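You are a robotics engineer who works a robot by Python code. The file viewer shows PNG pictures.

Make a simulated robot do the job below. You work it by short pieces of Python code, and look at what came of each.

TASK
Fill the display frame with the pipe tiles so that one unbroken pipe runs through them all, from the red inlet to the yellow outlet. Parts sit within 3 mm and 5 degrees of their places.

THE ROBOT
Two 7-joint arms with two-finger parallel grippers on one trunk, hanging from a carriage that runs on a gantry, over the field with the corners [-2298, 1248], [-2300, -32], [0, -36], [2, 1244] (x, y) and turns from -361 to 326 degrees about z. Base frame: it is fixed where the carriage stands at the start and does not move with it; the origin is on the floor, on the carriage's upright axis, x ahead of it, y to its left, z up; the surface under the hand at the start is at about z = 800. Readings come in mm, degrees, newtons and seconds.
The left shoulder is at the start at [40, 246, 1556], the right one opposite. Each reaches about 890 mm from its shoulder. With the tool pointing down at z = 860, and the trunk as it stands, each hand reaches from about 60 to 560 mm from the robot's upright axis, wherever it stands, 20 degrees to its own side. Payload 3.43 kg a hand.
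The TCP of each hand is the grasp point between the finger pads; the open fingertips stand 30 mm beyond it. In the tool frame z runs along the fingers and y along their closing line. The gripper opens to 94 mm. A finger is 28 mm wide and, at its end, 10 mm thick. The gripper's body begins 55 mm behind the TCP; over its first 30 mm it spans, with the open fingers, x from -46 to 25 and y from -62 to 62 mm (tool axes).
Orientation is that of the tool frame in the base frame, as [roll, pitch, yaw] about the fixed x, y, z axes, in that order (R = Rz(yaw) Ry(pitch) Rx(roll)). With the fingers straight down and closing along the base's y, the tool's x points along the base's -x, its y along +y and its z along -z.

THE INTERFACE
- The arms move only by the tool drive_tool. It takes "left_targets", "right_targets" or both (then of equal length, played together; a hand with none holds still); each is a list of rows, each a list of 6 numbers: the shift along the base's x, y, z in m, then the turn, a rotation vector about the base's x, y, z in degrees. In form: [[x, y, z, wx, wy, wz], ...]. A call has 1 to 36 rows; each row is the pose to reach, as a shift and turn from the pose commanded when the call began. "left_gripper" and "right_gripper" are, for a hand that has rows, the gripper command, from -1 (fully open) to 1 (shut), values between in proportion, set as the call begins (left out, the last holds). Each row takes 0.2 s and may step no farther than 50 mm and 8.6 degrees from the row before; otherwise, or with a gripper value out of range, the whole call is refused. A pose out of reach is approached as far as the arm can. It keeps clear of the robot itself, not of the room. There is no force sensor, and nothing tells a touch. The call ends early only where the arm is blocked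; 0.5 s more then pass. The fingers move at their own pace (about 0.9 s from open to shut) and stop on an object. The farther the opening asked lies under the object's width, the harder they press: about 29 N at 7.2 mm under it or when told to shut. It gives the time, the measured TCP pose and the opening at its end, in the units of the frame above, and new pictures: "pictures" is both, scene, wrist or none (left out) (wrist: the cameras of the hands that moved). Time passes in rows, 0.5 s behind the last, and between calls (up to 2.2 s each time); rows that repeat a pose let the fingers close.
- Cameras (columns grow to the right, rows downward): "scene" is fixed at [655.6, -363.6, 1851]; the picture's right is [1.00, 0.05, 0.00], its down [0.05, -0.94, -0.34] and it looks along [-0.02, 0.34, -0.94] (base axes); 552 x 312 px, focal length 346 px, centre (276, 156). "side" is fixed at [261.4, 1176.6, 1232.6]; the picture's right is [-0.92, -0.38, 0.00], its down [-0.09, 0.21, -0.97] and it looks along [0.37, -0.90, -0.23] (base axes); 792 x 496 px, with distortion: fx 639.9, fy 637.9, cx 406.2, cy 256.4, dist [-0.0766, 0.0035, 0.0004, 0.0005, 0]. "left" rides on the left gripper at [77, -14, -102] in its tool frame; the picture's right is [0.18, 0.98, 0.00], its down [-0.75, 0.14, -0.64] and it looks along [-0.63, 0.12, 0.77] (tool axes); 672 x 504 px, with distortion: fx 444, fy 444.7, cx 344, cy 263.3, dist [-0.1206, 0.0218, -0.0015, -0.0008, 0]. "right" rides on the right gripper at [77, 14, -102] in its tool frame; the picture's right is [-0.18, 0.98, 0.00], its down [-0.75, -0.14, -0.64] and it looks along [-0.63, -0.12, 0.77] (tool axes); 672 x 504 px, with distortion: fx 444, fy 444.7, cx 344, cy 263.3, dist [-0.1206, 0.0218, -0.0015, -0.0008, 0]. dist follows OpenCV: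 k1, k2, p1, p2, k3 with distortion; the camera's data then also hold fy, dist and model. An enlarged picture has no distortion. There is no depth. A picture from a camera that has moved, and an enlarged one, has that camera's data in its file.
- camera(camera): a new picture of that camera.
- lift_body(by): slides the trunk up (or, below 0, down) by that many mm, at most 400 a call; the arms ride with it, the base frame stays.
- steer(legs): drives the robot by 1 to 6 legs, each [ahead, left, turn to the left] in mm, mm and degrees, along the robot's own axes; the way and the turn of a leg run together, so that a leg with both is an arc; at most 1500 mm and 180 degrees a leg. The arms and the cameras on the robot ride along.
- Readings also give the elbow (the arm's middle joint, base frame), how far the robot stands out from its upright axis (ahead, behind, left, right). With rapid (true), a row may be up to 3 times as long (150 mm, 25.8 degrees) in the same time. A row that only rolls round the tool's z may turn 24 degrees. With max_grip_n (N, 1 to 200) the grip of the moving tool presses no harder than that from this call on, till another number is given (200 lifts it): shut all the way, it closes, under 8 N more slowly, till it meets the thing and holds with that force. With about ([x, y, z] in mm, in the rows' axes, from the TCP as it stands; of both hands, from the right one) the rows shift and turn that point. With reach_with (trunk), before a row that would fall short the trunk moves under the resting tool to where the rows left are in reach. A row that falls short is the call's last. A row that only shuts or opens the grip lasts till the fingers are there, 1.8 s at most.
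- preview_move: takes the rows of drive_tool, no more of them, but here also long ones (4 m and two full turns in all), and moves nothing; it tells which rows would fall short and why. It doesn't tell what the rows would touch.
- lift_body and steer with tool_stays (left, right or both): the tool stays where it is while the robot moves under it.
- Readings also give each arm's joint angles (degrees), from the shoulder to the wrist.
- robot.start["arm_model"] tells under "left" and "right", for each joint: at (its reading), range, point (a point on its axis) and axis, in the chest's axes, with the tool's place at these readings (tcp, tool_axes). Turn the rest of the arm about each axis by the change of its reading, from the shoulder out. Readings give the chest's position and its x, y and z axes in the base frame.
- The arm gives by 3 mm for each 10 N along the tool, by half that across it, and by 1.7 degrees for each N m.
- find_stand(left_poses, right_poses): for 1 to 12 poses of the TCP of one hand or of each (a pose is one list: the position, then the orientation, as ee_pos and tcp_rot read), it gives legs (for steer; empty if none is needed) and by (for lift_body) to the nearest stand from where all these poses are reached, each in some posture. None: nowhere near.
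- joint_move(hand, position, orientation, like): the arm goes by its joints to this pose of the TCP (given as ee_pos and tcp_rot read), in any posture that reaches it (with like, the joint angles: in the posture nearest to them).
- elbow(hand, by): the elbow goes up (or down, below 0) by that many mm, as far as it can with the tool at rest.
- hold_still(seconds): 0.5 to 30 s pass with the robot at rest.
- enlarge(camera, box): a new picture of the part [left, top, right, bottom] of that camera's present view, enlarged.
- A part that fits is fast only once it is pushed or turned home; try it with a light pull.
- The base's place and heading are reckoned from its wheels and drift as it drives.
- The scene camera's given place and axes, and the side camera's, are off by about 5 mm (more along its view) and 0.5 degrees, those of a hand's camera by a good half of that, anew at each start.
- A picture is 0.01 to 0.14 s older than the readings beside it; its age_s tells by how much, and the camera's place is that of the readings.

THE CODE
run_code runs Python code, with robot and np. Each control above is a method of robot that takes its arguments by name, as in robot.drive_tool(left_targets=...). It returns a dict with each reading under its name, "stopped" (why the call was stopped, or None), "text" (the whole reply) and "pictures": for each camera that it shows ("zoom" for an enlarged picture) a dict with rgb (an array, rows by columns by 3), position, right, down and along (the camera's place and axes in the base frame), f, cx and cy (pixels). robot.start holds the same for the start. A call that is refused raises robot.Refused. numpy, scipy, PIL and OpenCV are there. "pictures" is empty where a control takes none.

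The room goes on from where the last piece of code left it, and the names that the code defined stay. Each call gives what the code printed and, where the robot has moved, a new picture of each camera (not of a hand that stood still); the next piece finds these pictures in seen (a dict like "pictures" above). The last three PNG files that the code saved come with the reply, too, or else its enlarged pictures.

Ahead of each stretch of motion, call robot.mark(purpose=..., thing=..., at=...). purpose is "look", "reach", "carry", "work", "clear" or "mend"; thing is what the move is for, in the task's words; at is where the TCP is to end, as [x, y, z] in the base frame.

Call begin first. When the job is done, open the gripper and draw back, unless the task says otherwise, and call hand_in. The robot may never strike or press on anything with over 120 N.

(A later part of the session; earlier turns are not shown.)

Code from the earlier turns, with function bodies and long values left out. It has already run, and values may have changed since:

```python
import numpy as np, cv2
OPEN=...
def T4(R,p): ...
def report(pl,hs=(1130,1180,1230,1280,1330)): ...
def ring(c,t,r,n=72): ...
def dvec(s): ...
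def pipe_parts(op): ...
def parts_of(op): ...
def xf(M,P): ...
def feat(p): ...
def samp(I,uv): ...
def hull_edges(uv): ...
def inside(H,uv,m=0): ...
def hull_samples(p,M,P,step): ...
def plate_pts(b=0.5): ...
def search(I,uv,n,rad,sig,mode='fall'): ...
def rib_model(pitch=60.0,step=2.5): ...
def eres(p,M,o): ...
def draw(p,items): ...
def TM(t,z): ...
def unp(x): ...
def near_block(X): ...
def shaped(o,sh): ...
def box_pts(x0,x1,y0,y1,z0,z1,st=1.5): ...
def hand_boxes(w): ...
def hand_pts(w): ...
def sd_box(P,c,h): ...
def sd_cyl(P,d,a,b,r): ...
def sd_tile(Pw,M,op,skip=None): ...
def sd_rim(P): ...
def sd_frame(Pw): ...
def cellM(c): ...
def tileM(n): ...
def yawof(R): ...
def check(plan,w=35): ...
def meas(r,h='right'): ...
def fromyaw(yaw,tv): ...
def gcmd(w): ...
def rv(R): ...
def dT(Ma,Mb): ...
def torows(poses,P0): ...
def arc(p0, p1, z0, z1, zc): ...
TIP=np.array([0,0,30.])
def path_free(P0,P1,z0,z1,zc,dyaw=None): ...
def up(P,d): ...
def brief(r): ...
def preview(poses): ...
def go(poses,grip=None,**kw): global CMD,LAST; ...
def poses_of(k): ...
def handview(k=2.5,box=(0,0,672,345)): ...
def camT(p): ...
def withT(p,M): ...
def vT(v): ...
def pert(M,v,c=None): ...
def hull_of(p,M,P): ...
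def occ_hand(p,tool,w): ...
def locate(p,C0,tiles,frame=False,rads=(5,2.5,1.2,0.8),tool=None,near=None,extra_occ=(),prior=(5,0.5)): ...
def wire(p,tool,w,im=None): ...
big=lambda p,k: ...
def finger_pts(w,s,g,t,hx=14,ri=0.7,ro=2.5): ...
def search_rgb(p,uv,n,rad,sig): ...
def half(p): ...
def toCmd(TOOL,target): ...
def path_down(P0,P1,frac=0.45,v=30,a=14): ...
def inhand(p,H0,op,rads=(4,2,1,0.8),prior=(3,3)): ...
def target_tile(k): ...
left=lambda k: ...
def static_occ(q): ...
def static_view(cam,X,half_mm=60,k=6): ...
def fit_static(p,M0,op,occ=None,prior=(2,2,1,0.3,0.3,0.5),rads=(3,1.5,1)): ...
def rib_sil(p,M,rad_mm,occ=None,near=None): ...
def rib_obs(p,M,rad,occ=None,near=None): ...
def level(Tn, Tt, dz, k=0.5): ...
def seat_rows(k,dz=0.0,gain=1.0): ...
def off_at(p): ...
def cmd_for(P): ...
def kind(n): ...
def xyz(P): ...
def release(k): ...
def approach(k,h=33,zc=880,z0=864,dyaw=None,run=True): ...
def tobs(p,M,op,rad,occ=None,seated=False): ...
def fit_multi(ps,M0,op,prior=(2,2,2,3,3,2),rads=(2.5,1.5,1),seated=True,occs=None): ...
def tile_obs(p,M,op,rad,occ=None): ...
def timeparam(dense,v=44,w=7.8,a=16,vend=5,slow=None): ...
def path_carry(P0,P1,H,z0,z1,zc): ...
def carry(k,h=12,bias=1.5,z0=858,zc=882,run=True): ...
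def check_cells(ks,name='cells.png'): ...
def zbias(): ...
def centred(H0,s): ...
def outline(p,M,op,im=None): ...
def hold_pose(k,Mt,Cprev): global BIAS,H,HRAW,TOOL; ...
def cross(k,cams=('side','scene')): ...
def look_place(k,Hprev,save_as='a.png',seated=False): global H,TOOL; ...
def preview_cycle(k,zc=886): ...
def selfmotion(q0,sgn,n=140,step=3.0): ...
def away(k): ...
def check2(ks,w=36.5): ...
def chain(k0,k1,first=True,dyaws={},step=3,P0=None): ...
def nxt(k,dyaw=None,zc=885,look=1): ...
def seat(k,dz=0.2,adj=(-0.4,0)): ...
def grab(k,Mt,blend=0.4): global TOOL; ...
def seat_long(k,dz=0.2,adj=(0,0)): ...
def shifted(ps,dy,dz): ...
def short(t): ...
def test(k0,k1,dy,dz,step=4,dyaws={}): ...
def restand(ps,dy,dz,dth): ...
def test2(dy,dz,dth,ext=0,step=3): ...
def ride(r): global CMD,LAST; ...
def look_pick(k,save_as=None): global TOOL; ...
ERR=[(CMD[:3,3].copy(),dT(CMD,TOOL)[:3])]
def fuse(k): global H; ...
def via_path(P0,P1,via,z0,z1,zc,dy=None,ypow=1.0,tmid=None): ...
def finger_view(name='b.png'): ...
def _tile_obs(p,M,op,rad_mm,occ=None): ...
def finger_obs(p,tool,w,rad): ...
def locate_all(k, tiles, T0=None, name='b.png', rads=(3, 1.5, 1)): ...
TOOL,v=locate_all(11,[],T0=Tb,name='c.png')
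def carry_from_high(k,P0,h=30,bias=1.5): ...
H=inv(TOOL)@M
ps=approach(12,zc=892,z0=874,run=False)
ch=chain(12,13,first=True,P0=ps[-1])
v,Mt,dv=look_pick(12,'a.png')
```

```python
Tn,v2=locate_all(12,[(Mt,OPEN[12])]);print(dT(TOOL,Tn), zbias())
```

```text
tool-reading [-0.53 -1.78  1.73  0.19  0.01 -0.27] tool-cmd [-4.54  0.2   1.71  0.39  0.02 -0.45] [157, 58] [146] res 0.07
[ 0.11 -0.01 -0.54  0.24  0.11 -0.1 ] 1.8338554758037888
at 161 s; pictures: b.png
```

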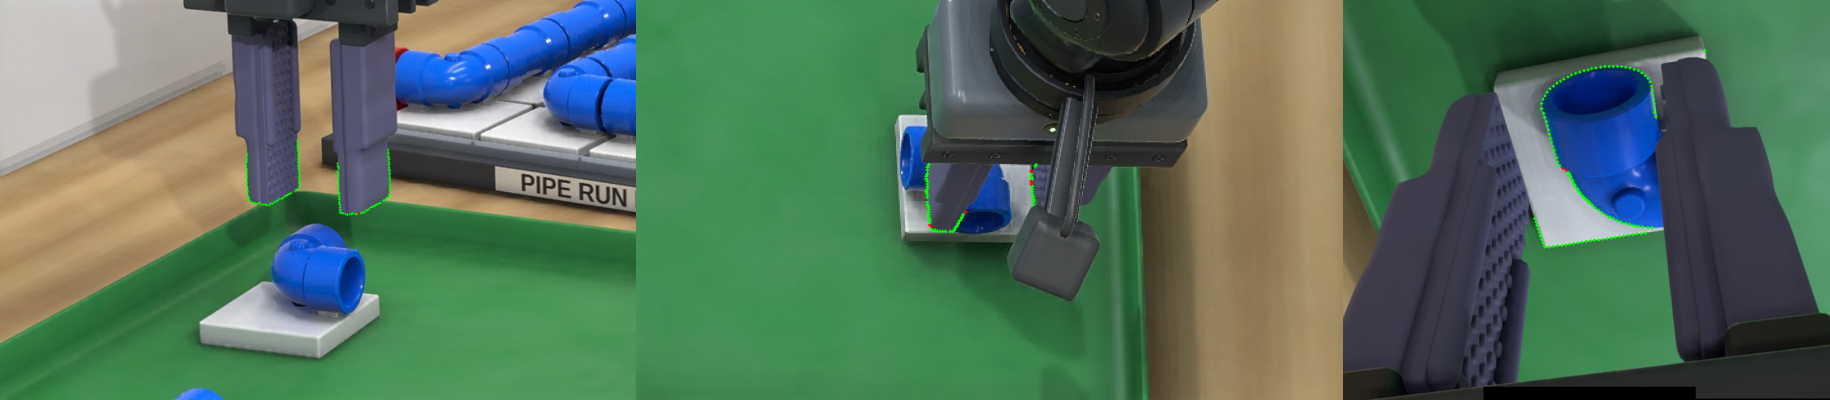

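```python
TOOL=Tn
grab(12,Mt)
ps=carry(12,bias=1.2,zc=886,run=False);print([xyz(P@H) for P in ps])
```

```text
t 161.9 stop None pos [891.3, 101.1, 848.3] rot [179.9, -0.5, -87.6] w 32.1 
  q [67.5, 63.4, -138.5, 15.7, -41.4, 56.8, 49.9] elbow [573.3, 112.3, 1171.4] chest [-0.4, 145.8, 1259.2] [3.5, 145.5, 67.6]
  rows 3 meas-cmd [-3.24  1.    0.05 -0.11  0.09 -0.48]
fit 0.07 107 tool-cmd [-4.53 -0.29  0.38  0.25  0.13 -0.34] tool-reading [-1.29 -1.29  0.33  0.37  0.03  0.15] 
tile vs map [ 0.03  0.    0.    0.    0.   -0.26] 106 tool-target [ 0.29 -0.74  0.17 -0.14  0.11  0.16]
t 162.6 stop None pos [891.3, 101.2, 848.2] rot [179.9, -0.5, -87.6] w 25.7 
  q [67.4, 63.4, -138.6, 15.7, -41.3, 56.8, 50.0] elbow [573.3, 112.3, 1171.4] chest [-0.5, 145.8, 1259.2] [3.5, 145.5, 67.6]
  rows 1 meas-cmd [-3.24  1.1  -0.05 -0.11  0.09 -0.48]
hand moved [0. 0. 0. 0. 0. 0.] 0
tile moved [-0.1  -0.11 -0.   -0.    0.   -0.05] vs centred [-0.23 -0.11 -0.   -0.    0.   -0.17] 77 res 0.06
20 every row is in reach
[[893.0, 131.0, 830.0], [893.0, 130.0, 862.0], [884.0, 111.0, 885.0], [874.0, 88.0, 886.0], [865.0, 65.0, 886.0], [855.0, 42.0, 886.0], [845.0, 20.0, 886.0], [835.0, -3.0, 886.0], [825.0, -26.0, 886.0], [816.0, -49.0, 886.0], [806.0, -71.0, 886.0], [796.0, -94.0, 886.0], [786.0, -117.0, 886.0], [777.0, -139.0, 886.0], [769.0, -156.0, 884.0], [764.0, -168.0, 879.0], [763.0, -171.0, 868.0], [763.0, -171.0, 857.0], [763.0, -171.0, 847.0], [763.0, -171.0, 838.0]]
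at 163 s; pictures: scene, right, side, g.png
```

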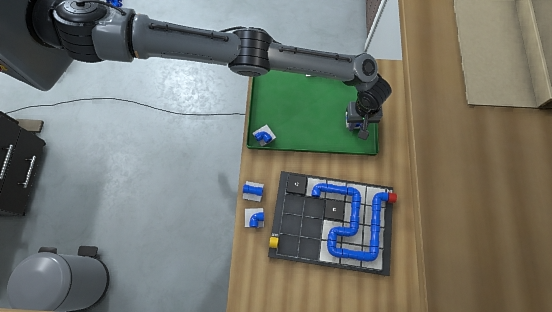

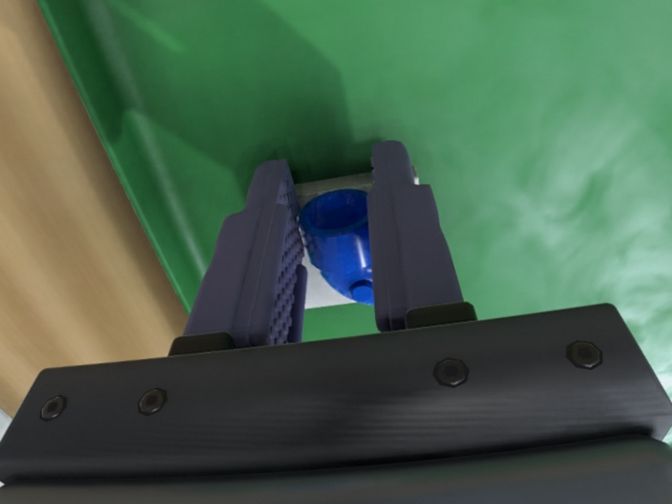

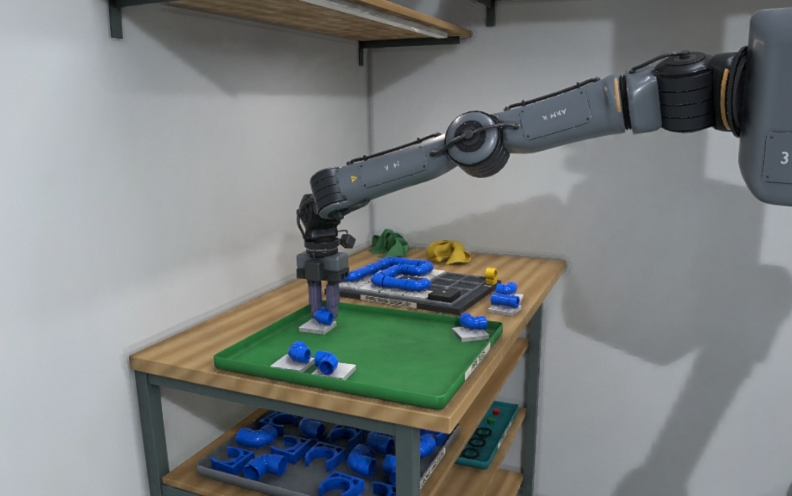

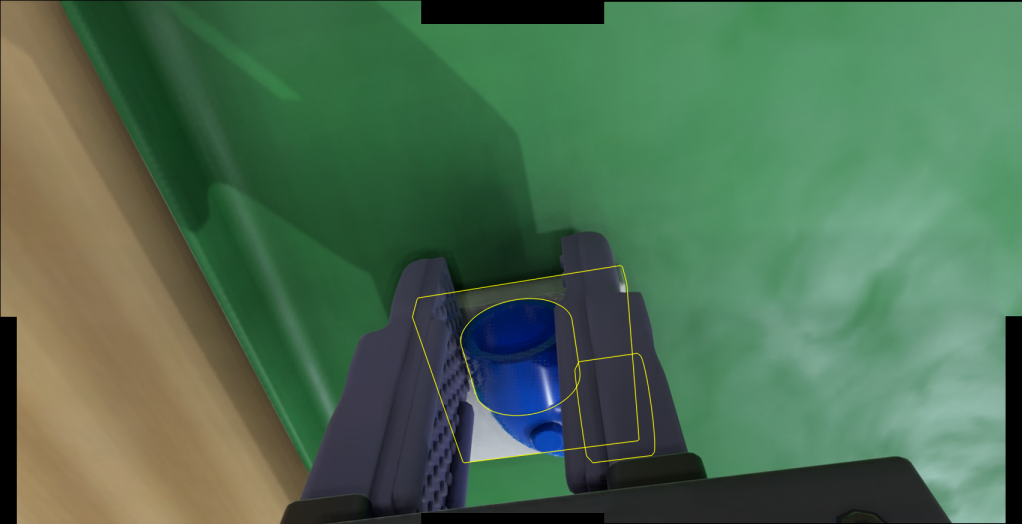

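```python
v=carry(12,bias=1.3,zc=886);cross(12)
```

```text
20 every row is in reach
t 167.0 stop None pos [729.2, -168.0, 872.9] rot [179.9, 0.0, 174.5] w 25.7 
  q [88.9, 122.1, -115.8, 67.5, -65.2, 10.4, 110.7] elbow [464.8, -167.1, 1249.2] chest [-0.7, 144.7, 1261.8] [3.5, 145.5, 67.6]
  rows 20 meas-cmd [-3.16  0.22  1.23 -0.03 -0.13 -0.08]
in hand: n 78 median 0.09 p85 0.16
fit 0.1 [15, 24, 149, 431] tool-cmd [-5.27 -0.21  1.87 -0.08 -0.25 -0.32] tool-reading [-2.11 -0.42  0.64 -0.05 -0.12 -0.24] 
TILE-TARGET [-0.1  -2.54 13.17 -0.08 -0.25 -0.32]
side says [ 0.46  0.01 -0.55 -0.01 -0.03  0.1 ] 46
scene says [0. 0. 0. 0. 0. 0.] 0
at 167 s; pictures: scene, right, side, a.png, x.png
```

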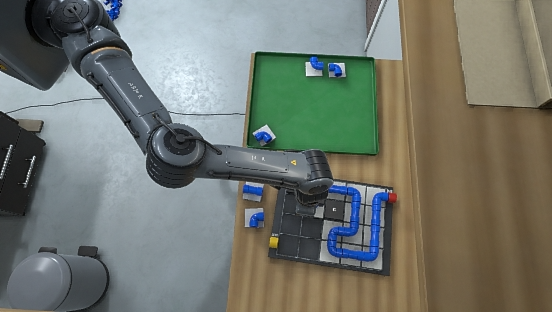

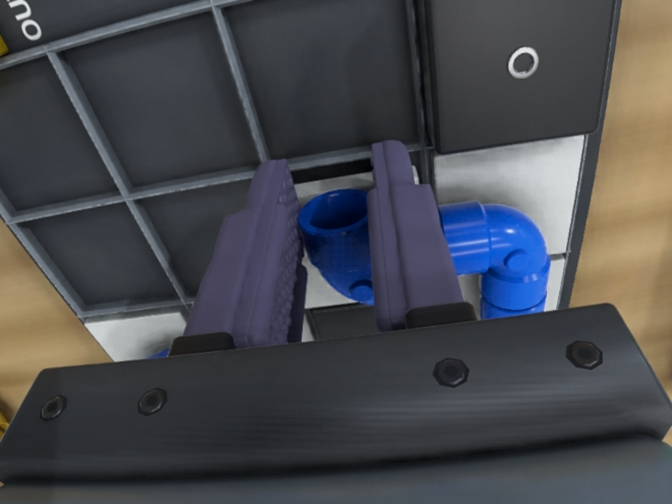

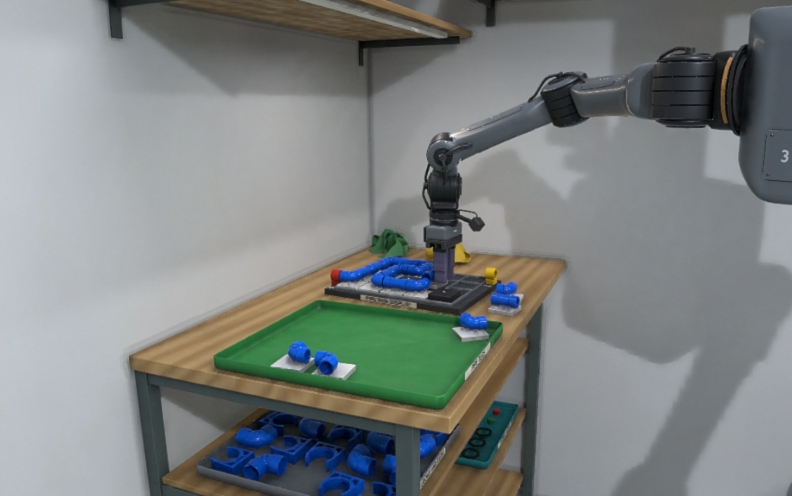

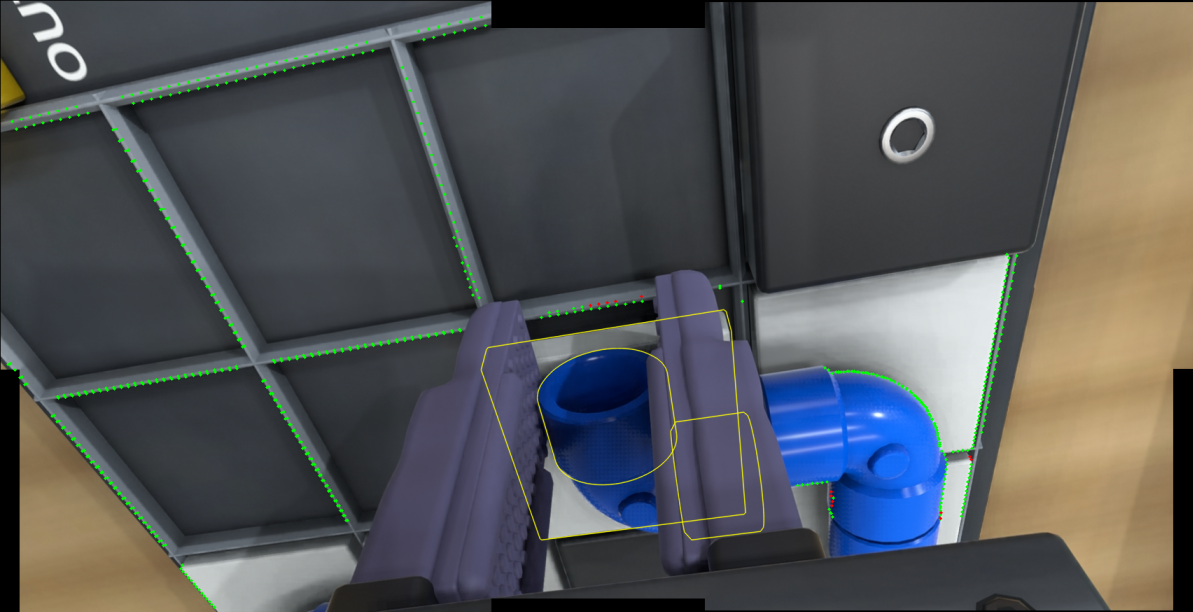

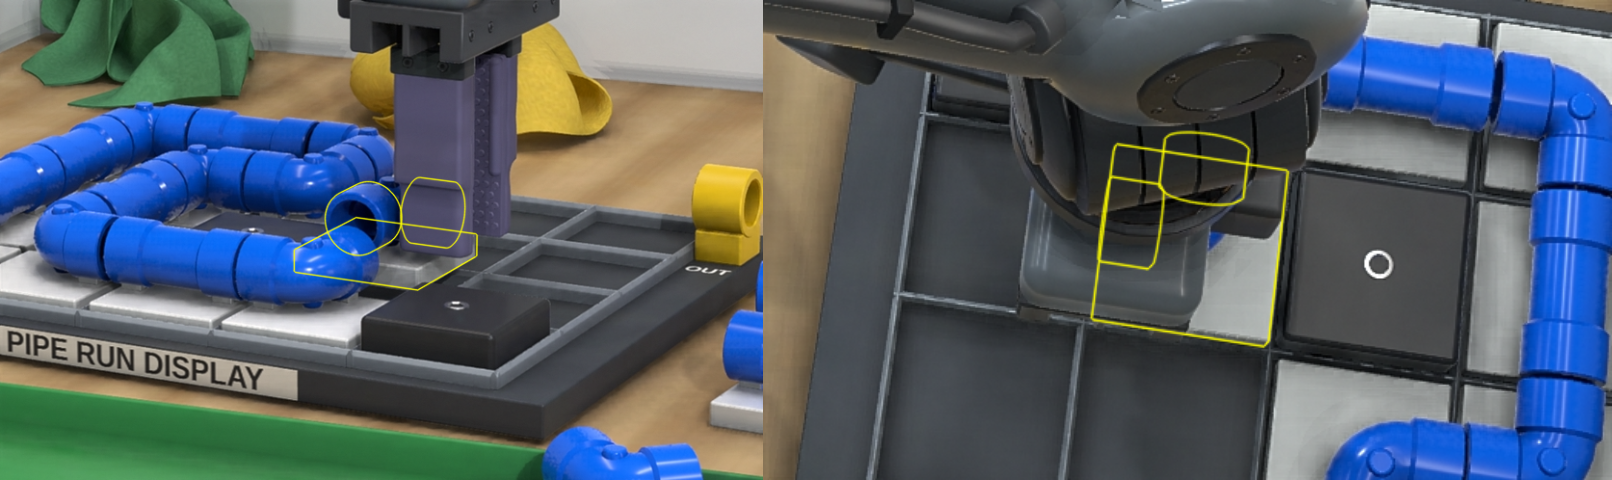

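```python
try: seat(12,0.2,adj=(-0.3,0))
except AssertionError as e: print('ASSERT',e)
cross(12)
```

```text
t 168.0 stop None pos [727.5, -163.7, 860.3] rot [179.8, 0.0, 174.6] w 25.7 
  q [90.5, 121.5, -118.6, 66.9, -63.7, 10.5, 111.1] elbow [463.1, -167.7, 1244.6] chest [-0.6, 144.5, 1261.8] [3.5, 145.5, 67.6]
  rows 3 meas-cmd [-4.72  2.17  1.52  0.03 -0.26 -0.29]
in hand: n 78 median 0.10 p85 0.15
fit 0.09 [3, 2, 6, 121, 358] tool-cmd [-5.41 -0.03  2.44 -0.02 -0.34 -0.62] tool-reading [-0.69 -2.19  0.91 -0.06 -0.07 -0.33] 
TILE-TARGET [-0.4   0.05  0.81  0.02 -0.21 -0.3 ]
side says [ 1.02  0.03 -0.9  -0.02  0.    0.  ] 30
scene says [0. 0. 0. 0. 0. 0.] 0
at 168 s; pictures: scene, right, side, s.png, x.png
```

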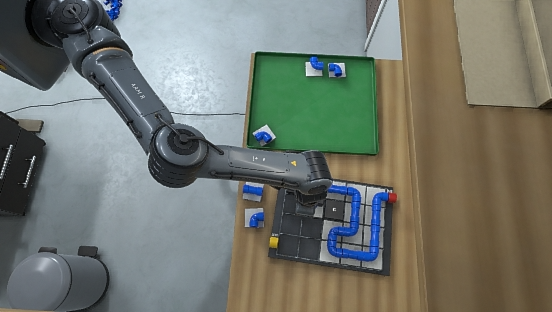

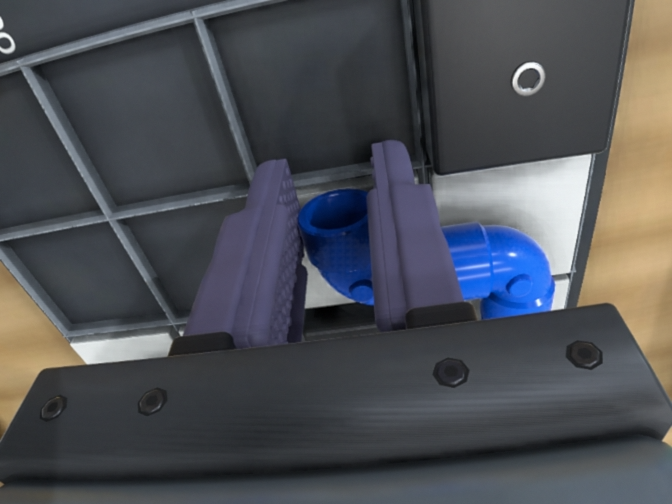

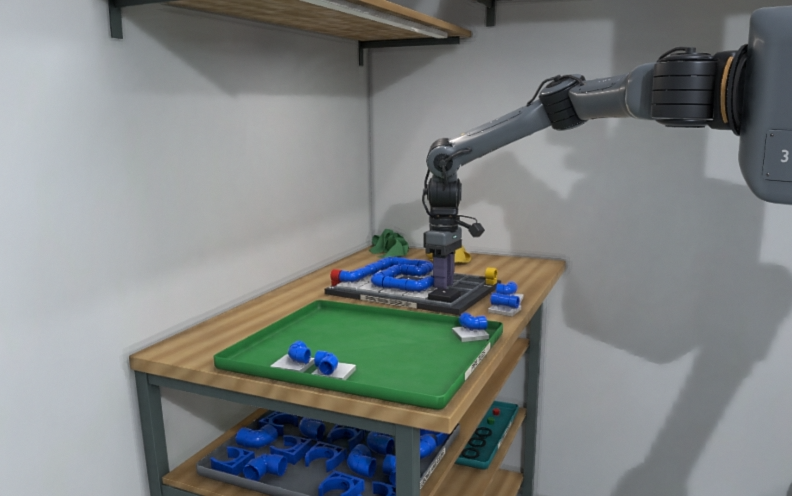

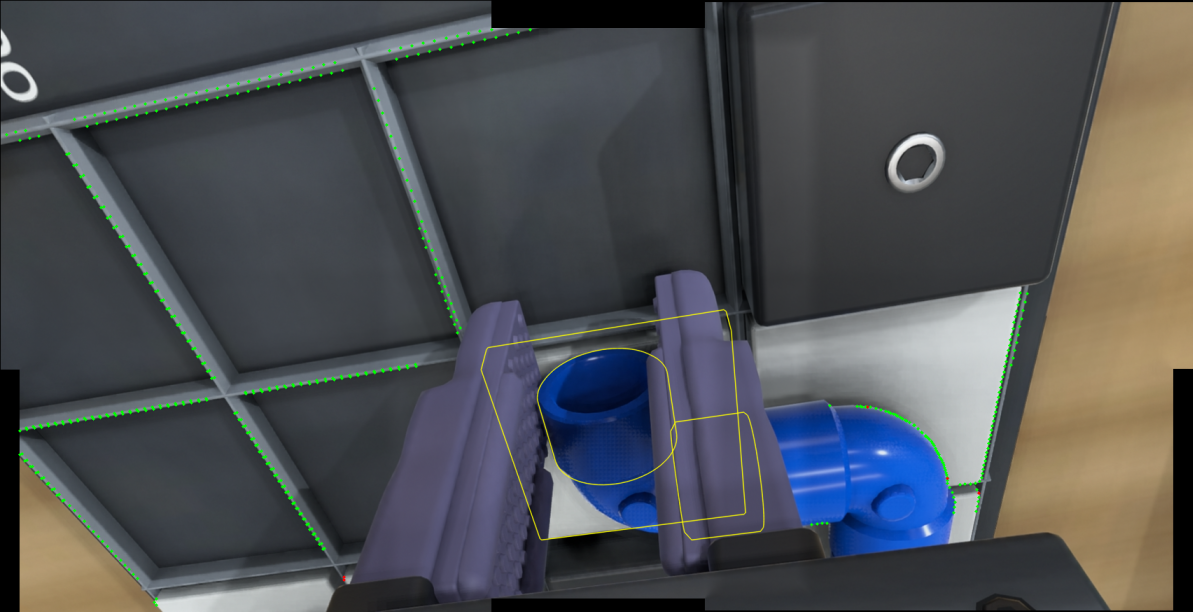

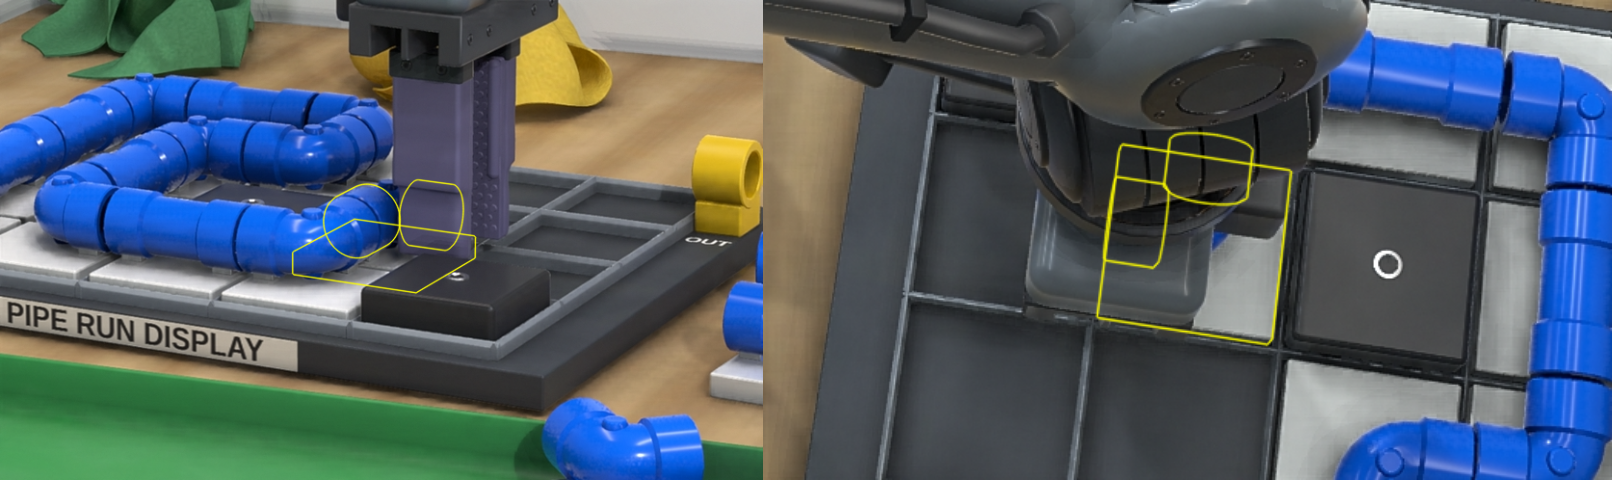

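```python
release(12)
ps=approach(13,zc=885,run=False)
print([xyz(P@T4(np.eye(3),TIP)) for P in ps])
ch=chain(13,14,first=True,P0=ps[-1]);print(len(ch));print(preview((ps[1::2]+ch)[:36]))
```

```text
t 168.8 stop None pos [728.5, -165.1, 859.7] rot [179.8, 0.0, 174.6] w 32.1 
  q [90.6, 121.4, -118.8, 66.7, -63.6, 10.7, 111.0] elbow [466.3, -167.1, 1244.1] chest [-0.7, 144.6, 1261.7] [3.5, 145.5, 67.6]
  rows 1 meas-cmd [-3.72  0.77  0.92  0.03 -0.26 -0.29]
17 every row is in reach
[[732.0, -166.0, 844.0], [730.0, -167.0, 874.0], [719.0, -172.0, 882.0], [708.0, -178.0, 885.0], [697.0, -183.0, 885.0], [687.0, -188.0, 885.0], [676.0, -194.0, 885.0], [665.0, -199.0, 885.0], [654.0, -204.0, 885.0], [644.0, -210.0, 885.0], [633.0, -215.0, 885.0], [622.0, -220.0, 885.0], [611.0, -226.0, 884.0], [601.0, -231.0, 881.0], [593.0, -235.0, 872.0], [589.0, -237.0, 856.0], [589.0, -237.0, 846.0]]
19
every row is in reach
at 169 s; pictures: scene, right, side
```

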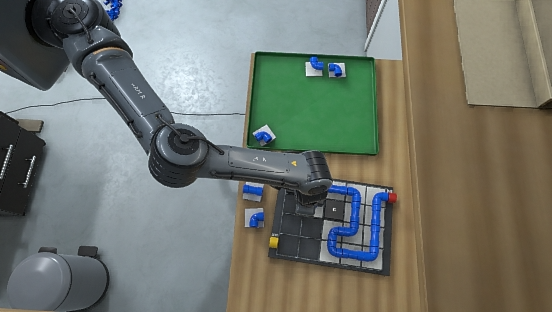

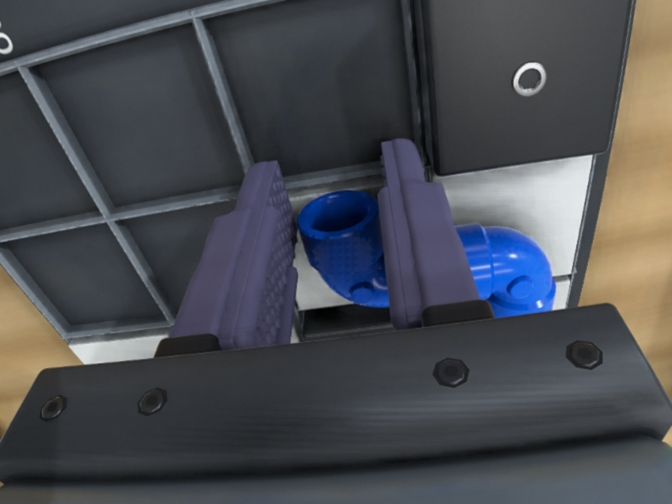

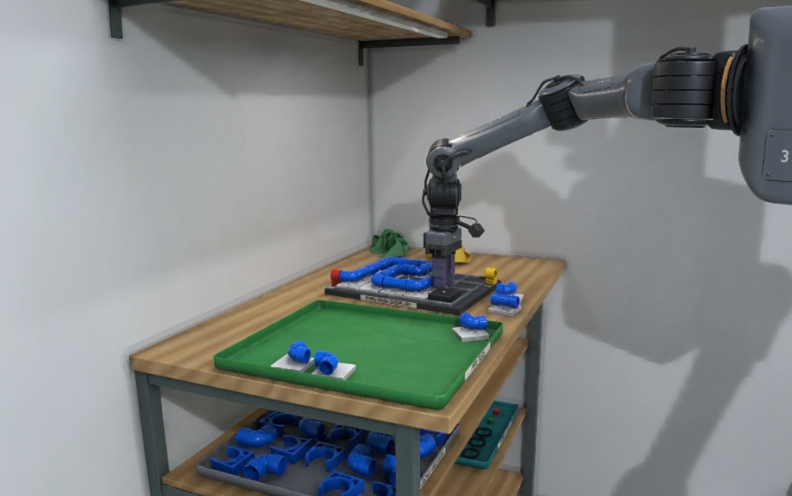

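```python
approach(13,zc=885);v,Mt,dv=look_pick(13,'a.png');m=check_cells([11,12]);Tn,v2=locate_all(13,[(Mt,OPEN[18])]);print(dT(TOOL,Tn))
```

```text
17 every row is in reach
t 172.6 stop None pos [583.7, -236.4, 877.2] rot [179.8, 0.1, -86.2] w 32.1 
  q [62.5, 138.6, -124.0, 95.3, -36.1, 16.2, 22.0] elbow [384.3, -208.9, 1354.7] chest [0.1, 145.6, 1260.9] [3.5, 145.5, 67.6]
  rows 17 meas-cmd [-5.04  0.65  1.01  0.09  0.21 -0.34]
fit 0.06 395 tool-cmd [-5.87  0.15  1.87  0.34  0.24 -0.5 ] tool-reading [-0.83 -0.49  0.86  0.25  0.03 -0.16] 
tile vs map [-0.01 -0.02 -0.   -0.   -0.   -0.12] 113 tool-target [-0.68 -0.16 33.56  0.34  0.24 -0.5 ]
cell (1, 0) dx dy dz [ 0.09 -0.45  0.14] rot [0.41 0.63 0.17] [159, 77] 0.09
cell (1, 1) dx dy dz [-0.11 -0.2   0.21] rot [-1.68  0.6  -0.15] [197, 83] 0.19
tool-reading [-0.72 -0.39  1.03  0.1   0.09 -0.13] tool-cmd [-5.77  0.26  2.04  0.19  0.3  -0.47] [149, 0] [122] res 0.12
[ 0.11  0.1   0.18 -0.15  0.06  0.03]
at 173 s; pictures: scene, right, side, a.png, cells.png, b.png
```

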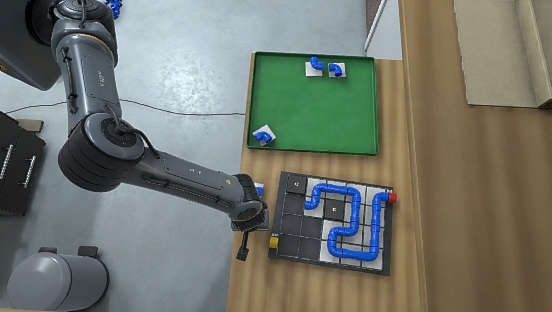

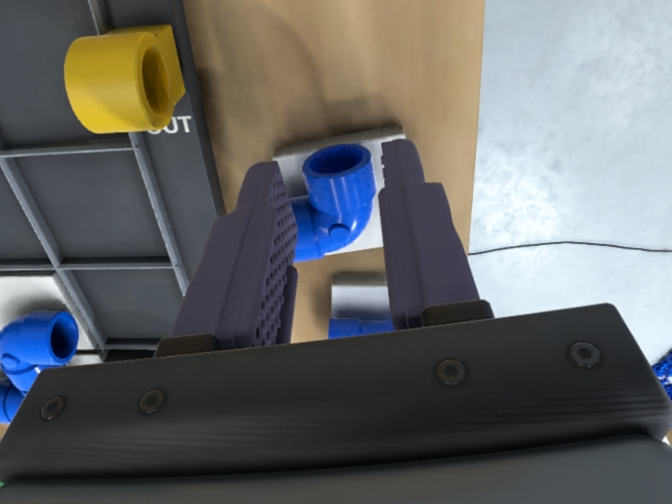

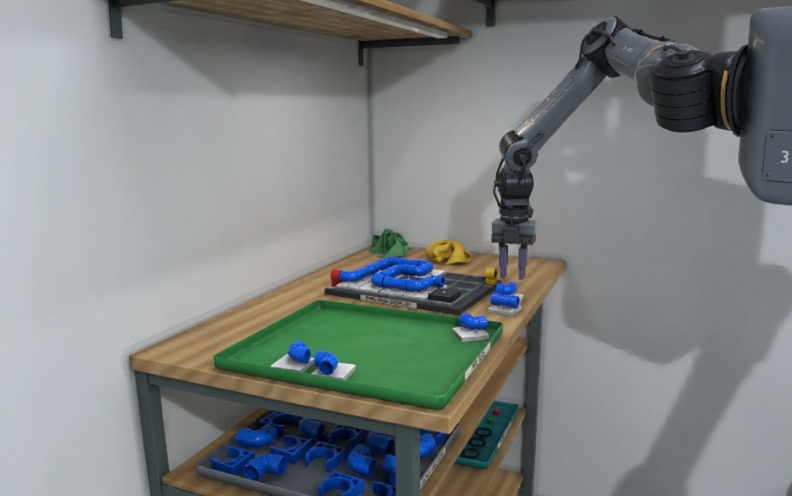

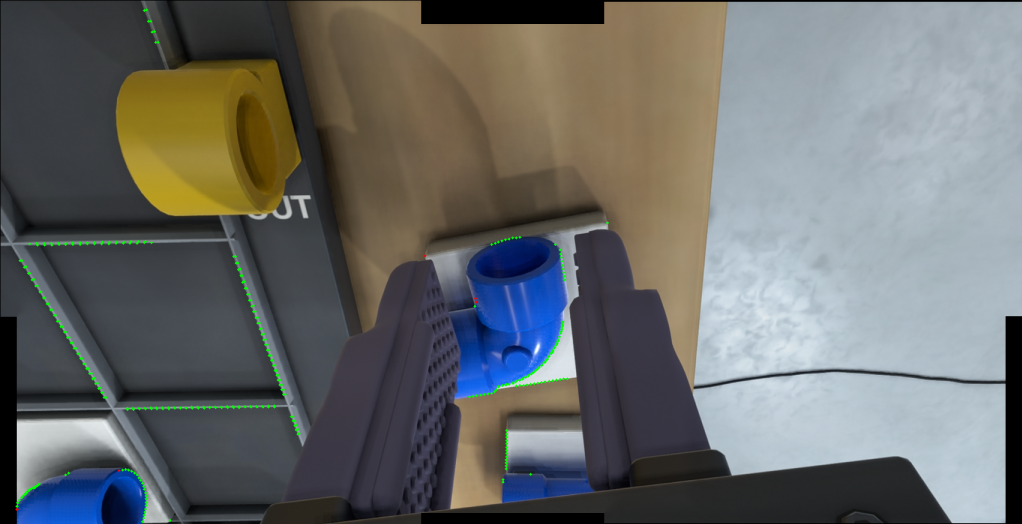

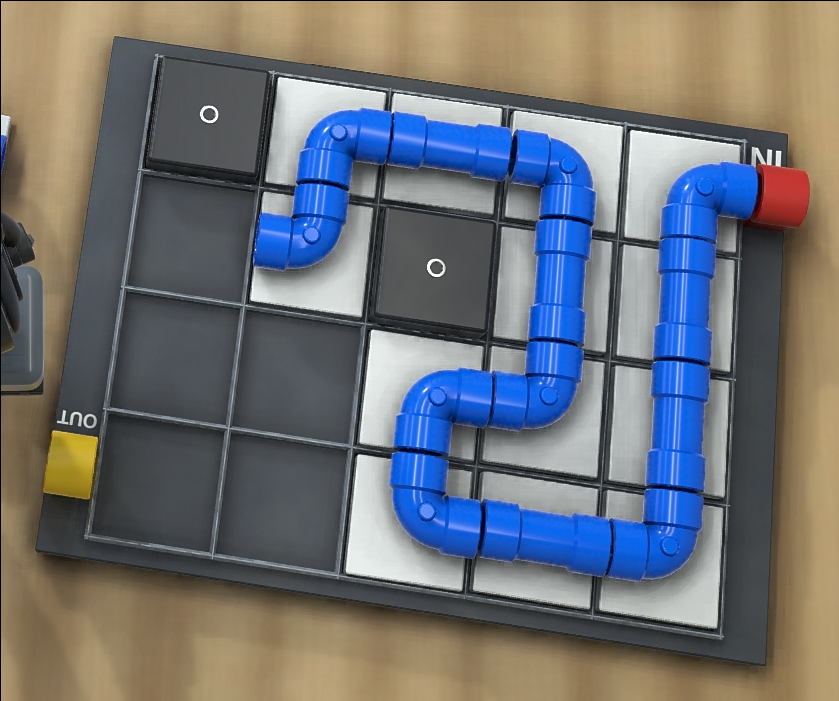

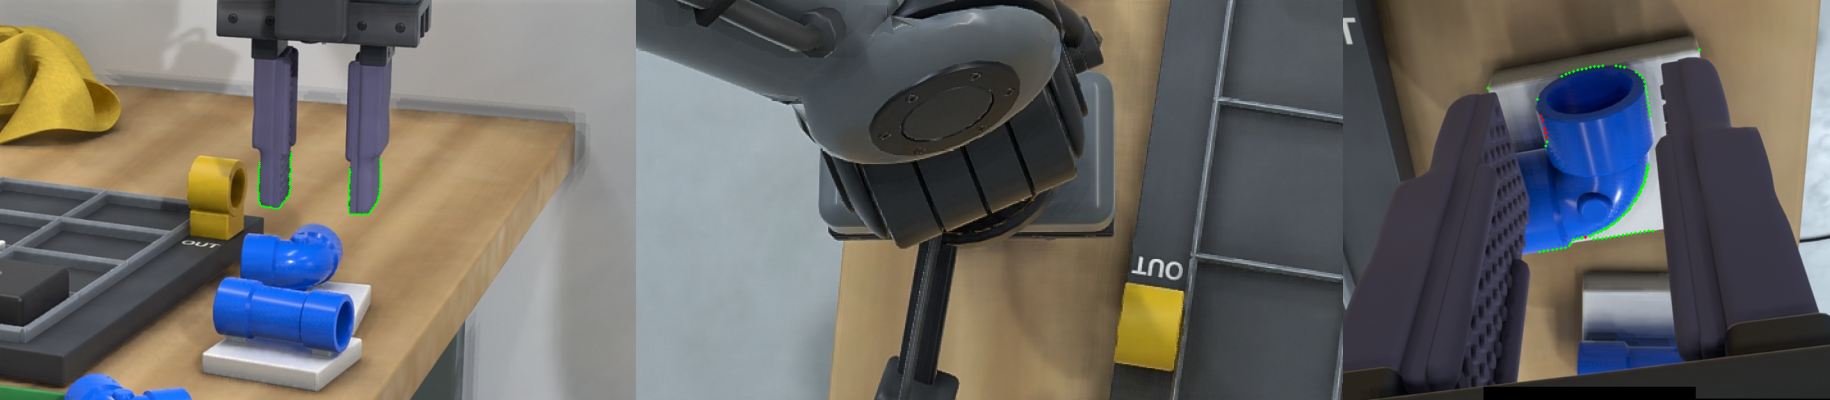

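```python
grab(13,Mt)
ps=carry(13,bias=1.3,zc=884,run=False);print([xyz(P@H) for P in ps])
v=carry(13,bias=1.3,zc=884);cross(13)
```

```text
t 173.7 stop None pos [583.2, -236.2, 844.3] rot [-179.7, -0.4, -85.8] w 32.1 
  q [66.7, 135.9, -129.2, 93.0, -33.5, 13.6, 21.7] elbow [395.3, -206.1, 1330.2] chest [0.1, 145.6, 1260.9] [3.5, 145.5, 67.6]
  rows 3 meas-cmd [-5.88  0.77  0.07 -0.03 -0.09 -0.32]
fit 0.04 238 tool-cmd [-6.07  1.61  1.51  0.1  -0.09 -0.42] tool-reading [-0.19  0.84  1.44  0.13 -0.   -0.1 ] 
tile vs map [-0.05 -0.05  0.   -0.   -0.    0.6 ] 87 tool-target [-0.54  1.37  1.25 -0.25 -0.33 -0.04]
t 174.4 stop None pos [583.3, -236.0, 844.2] rot [-179.7, -0.3, -85.7] w 26.0 
  q [66.7, 135.9, -129.2, 92.9, -33.5, 13.6, 21.7] elbow [391.5, -205.5, 1332.3] chest [0.1, 145.6, 1260.8] [3.5, 145.5, 67.6]
  rows 1 meas-cmd [-5.78  0.97 -0.03  0.07 -0.08 -0.22]
hand moved [-0.01 -0.02 -0.16  0.    0.01 -0.01] 148
tile moved [-0.21  0.06  0.   -0.   -0.    0.16] vs centred [ 0.09  0.08  0.   -0.   -0.    0.08] 54 res 0.08
10 every row is in reach
[[587.0, -208.0, 825.0], [587.0, -208.0, 858.0], [612.0, -198.0, 884.0], [651.0, -183.0, 884.0], [681.0, -172.0, 884.0], [700.0, -164.0, 878.0], [702.0, -163.0, 867.0], [702.0, -163.0, 857.0], [702.0, -163.0, 846.0], [702.0, -163.0, 837.0]]
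10 every row is in reach
t 177.1 stop None pos [694.7, -190.0, 871.2] rot [-179.5, -0.1, -96.1] w 26.0 
  q [62.6, 123.1, -118.1, 79.9, -40.2, 22.0, 37.1] elbow [461.3, -165.7, 1320.7] chest [0.1, 145.6, 1260.9] [3.5, 145.5, 67.6]
  rows 10 meas-cmd [-4.44  1.55 -0.72  0.14 -0.21 -0.43]
in hand: n 62 median 0.08 p85 0.22
fit 0.12 [1, 5, 86, 14, 10, 1, 95, 46, 196] tool-cmd [-6.12  1.13  0.94  0.08 -0.35 -0.67] tool-reading [-1.68 -0.42  1.66 -0.06 -0.14 -0.24] 
TILE-TARGET [-1.55  0.98 11.49  0.08 -0.35 -0.67]
side says [-0.06 -0.12  0.12  0.1   0.08  0.04] 133
scene says [0. 0. 0. 0. 0. 0.] 0
at 177 s; pictures: scene, right, side, g.png, a.png, x.png
```

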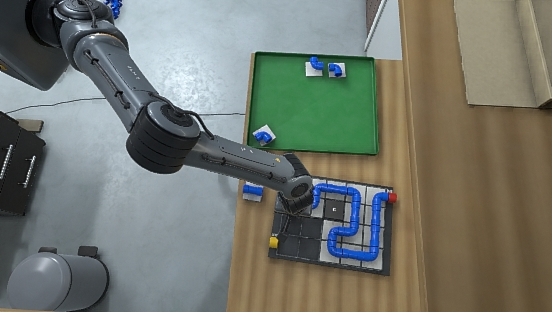

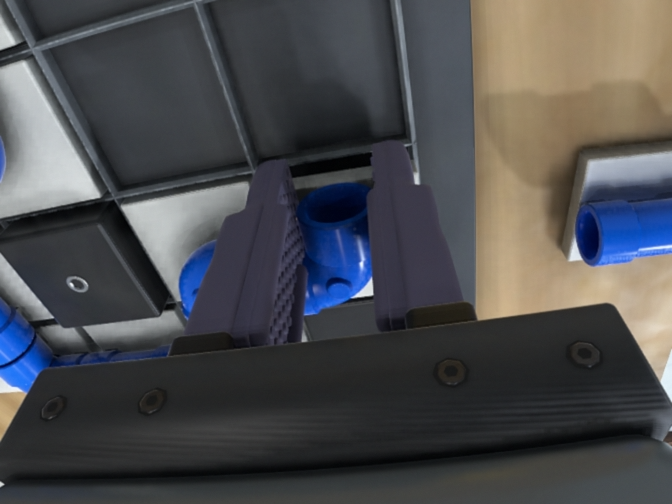

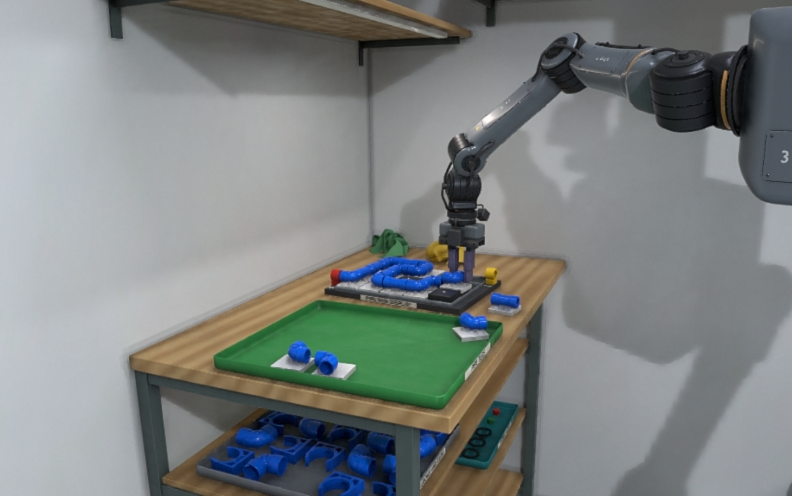

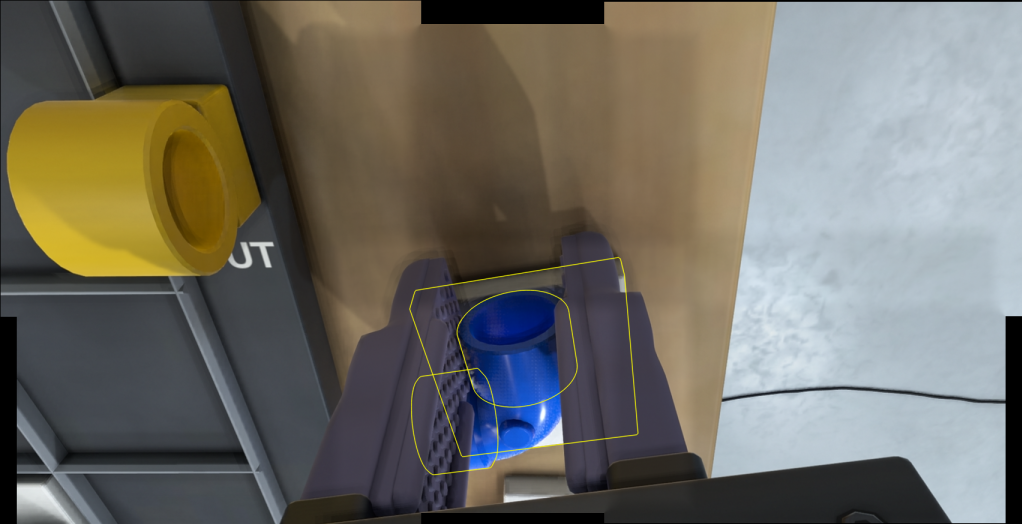

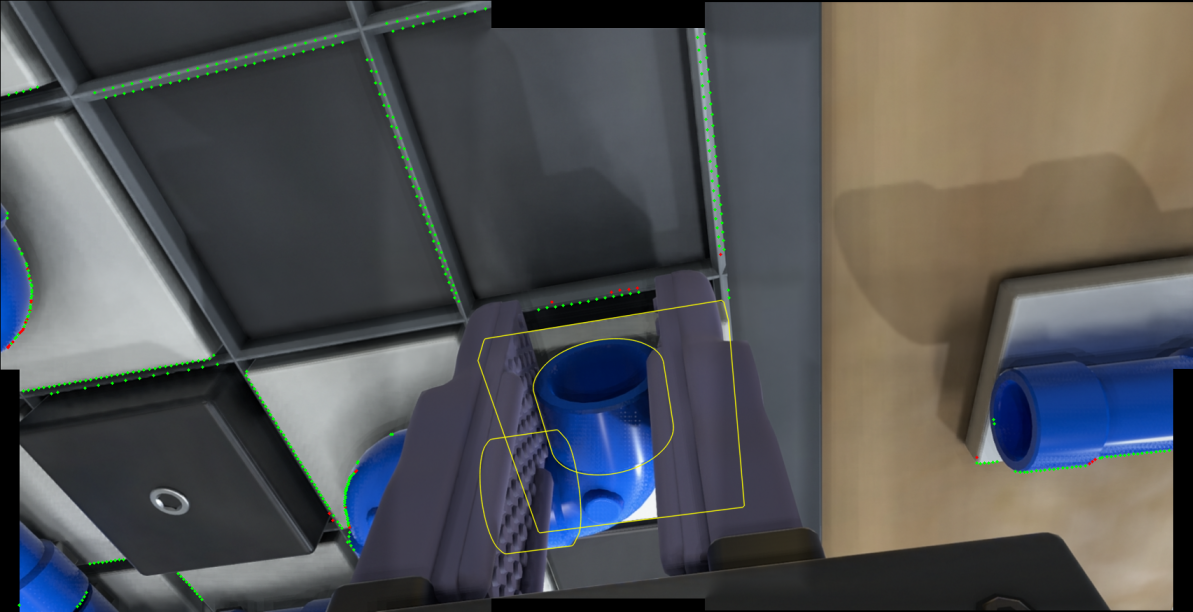

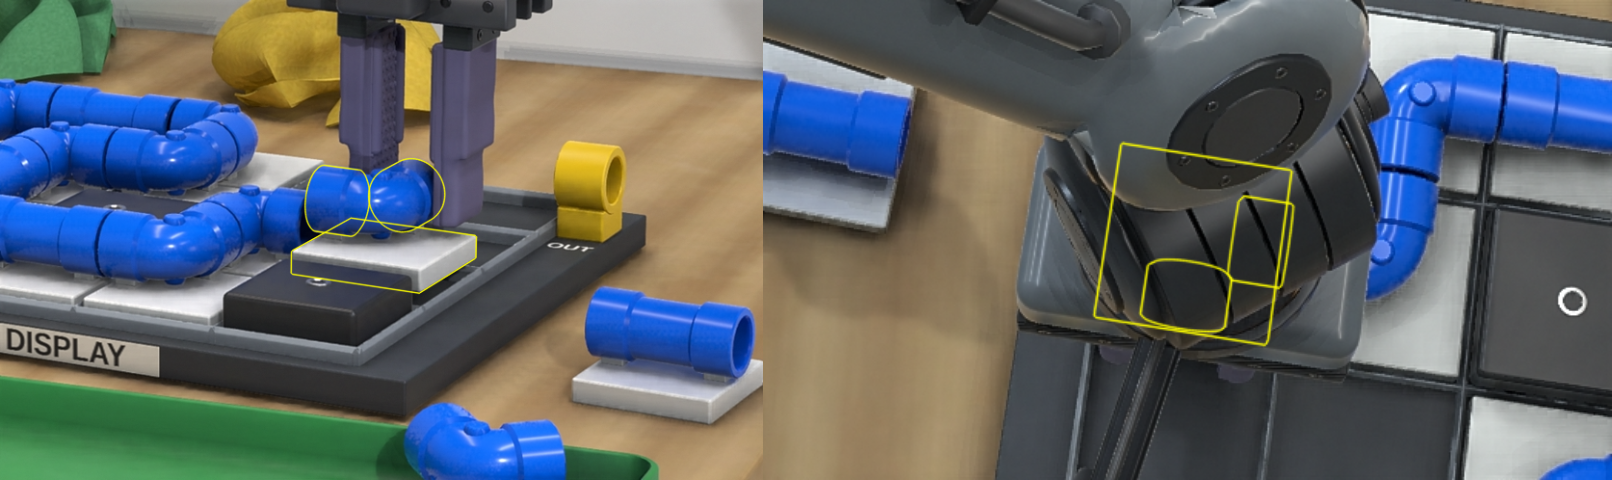

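```python
seat(13,0.2,adj=(-0.2,0));cross(13);release(13)
ps=approach(14,zc=887,run=False)
print([xyz(P@T4(np.eye(3),TIP)) for P in ps])
ch=chain(14,14,first=True,P0=ps[-1]);print(len(ch));print(preview((ps[1::2]+ch)[:36]))
ch=chain(14,15,first=False,step=4);print(len(ch));print(preview(ch[:36]))
```

```text
t 178.1 stop None pos [696.6, -190.1, 861.4] rot [-179.8, -0.1, -95.2] w 26.0 
  q [63.8, 121.3, -120.6, 77.9, -38.9, 22.6, 36.6] elbow [468.8, -160.4, 1313.0] chest [0.1, 145.6, 1260.9] [3.5, 145.5, 67.6]
  rows 3 meas-cmd [-4.33  2.44  0.74  0.21 -0.09 -0.2 ]
in hand: n 62 median 0.08 p85 0.24
fit 0.08 [32, 8, 1, 1, 84, 28, 174] tool-cmd [-5.08  0.52  0.76  0.49 -0.12 -0.42] tool-reading [-0.75 -1.92  0.01  0.27 -0.03 -0.22] 
TILE-TARGET [ 0.57 -0.35  0.21  0.44  0.05  0.25]
side says [ 0.14 -0.03  0.02  0.03  0.02 -0.  ] 72
scene says [0. 0. 0. 0. 0. 0.] 0
t 178.8 stop None pos [697.1, -191.2, 860.4] rot [-179.8, -0.1, -95.2] w 31.9 
  q [63.8, 121.4, -120.6, 78.1, -38.8, 22.5, 36.6] elbow [466.9, -160.1, 1315.5] chest [0.1, 145.6, 1260.9] [3.5, 145.5, 67.6]
  rows 1 meas-cmd [-3.83  1.34 -0.26  0.21 -0.09 -0.2 ]
17 every row is in reach
[[701.0, -193.0, 847.0], [702.0, -187.0, 879.0], [708.0, -149.0, 887.0], [715.0, -110.0, 887.0], [721.0, -70.0, 887.0], [728.0, -31.0, 887.0], [734.0, 8.0, 887.0], [740.0, 47.0, 887.0], [747.0, 86.0, 887.0], [753.0, 126.0, 887.0], [760.0, 165.0, 887.0], [766.0, 204.0, 887.0], [773.0, 243.0, 887.0], [779.0, 281.0, 887.0], [784.0, 311.0, 880.0], [785.0, 319.0, 860.0], [785.0, 319.0, 851.0]]
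8
every row is in reach
19
every row is in reach
at 179 s; pictures: scene, right, side, s.png, x.png
```

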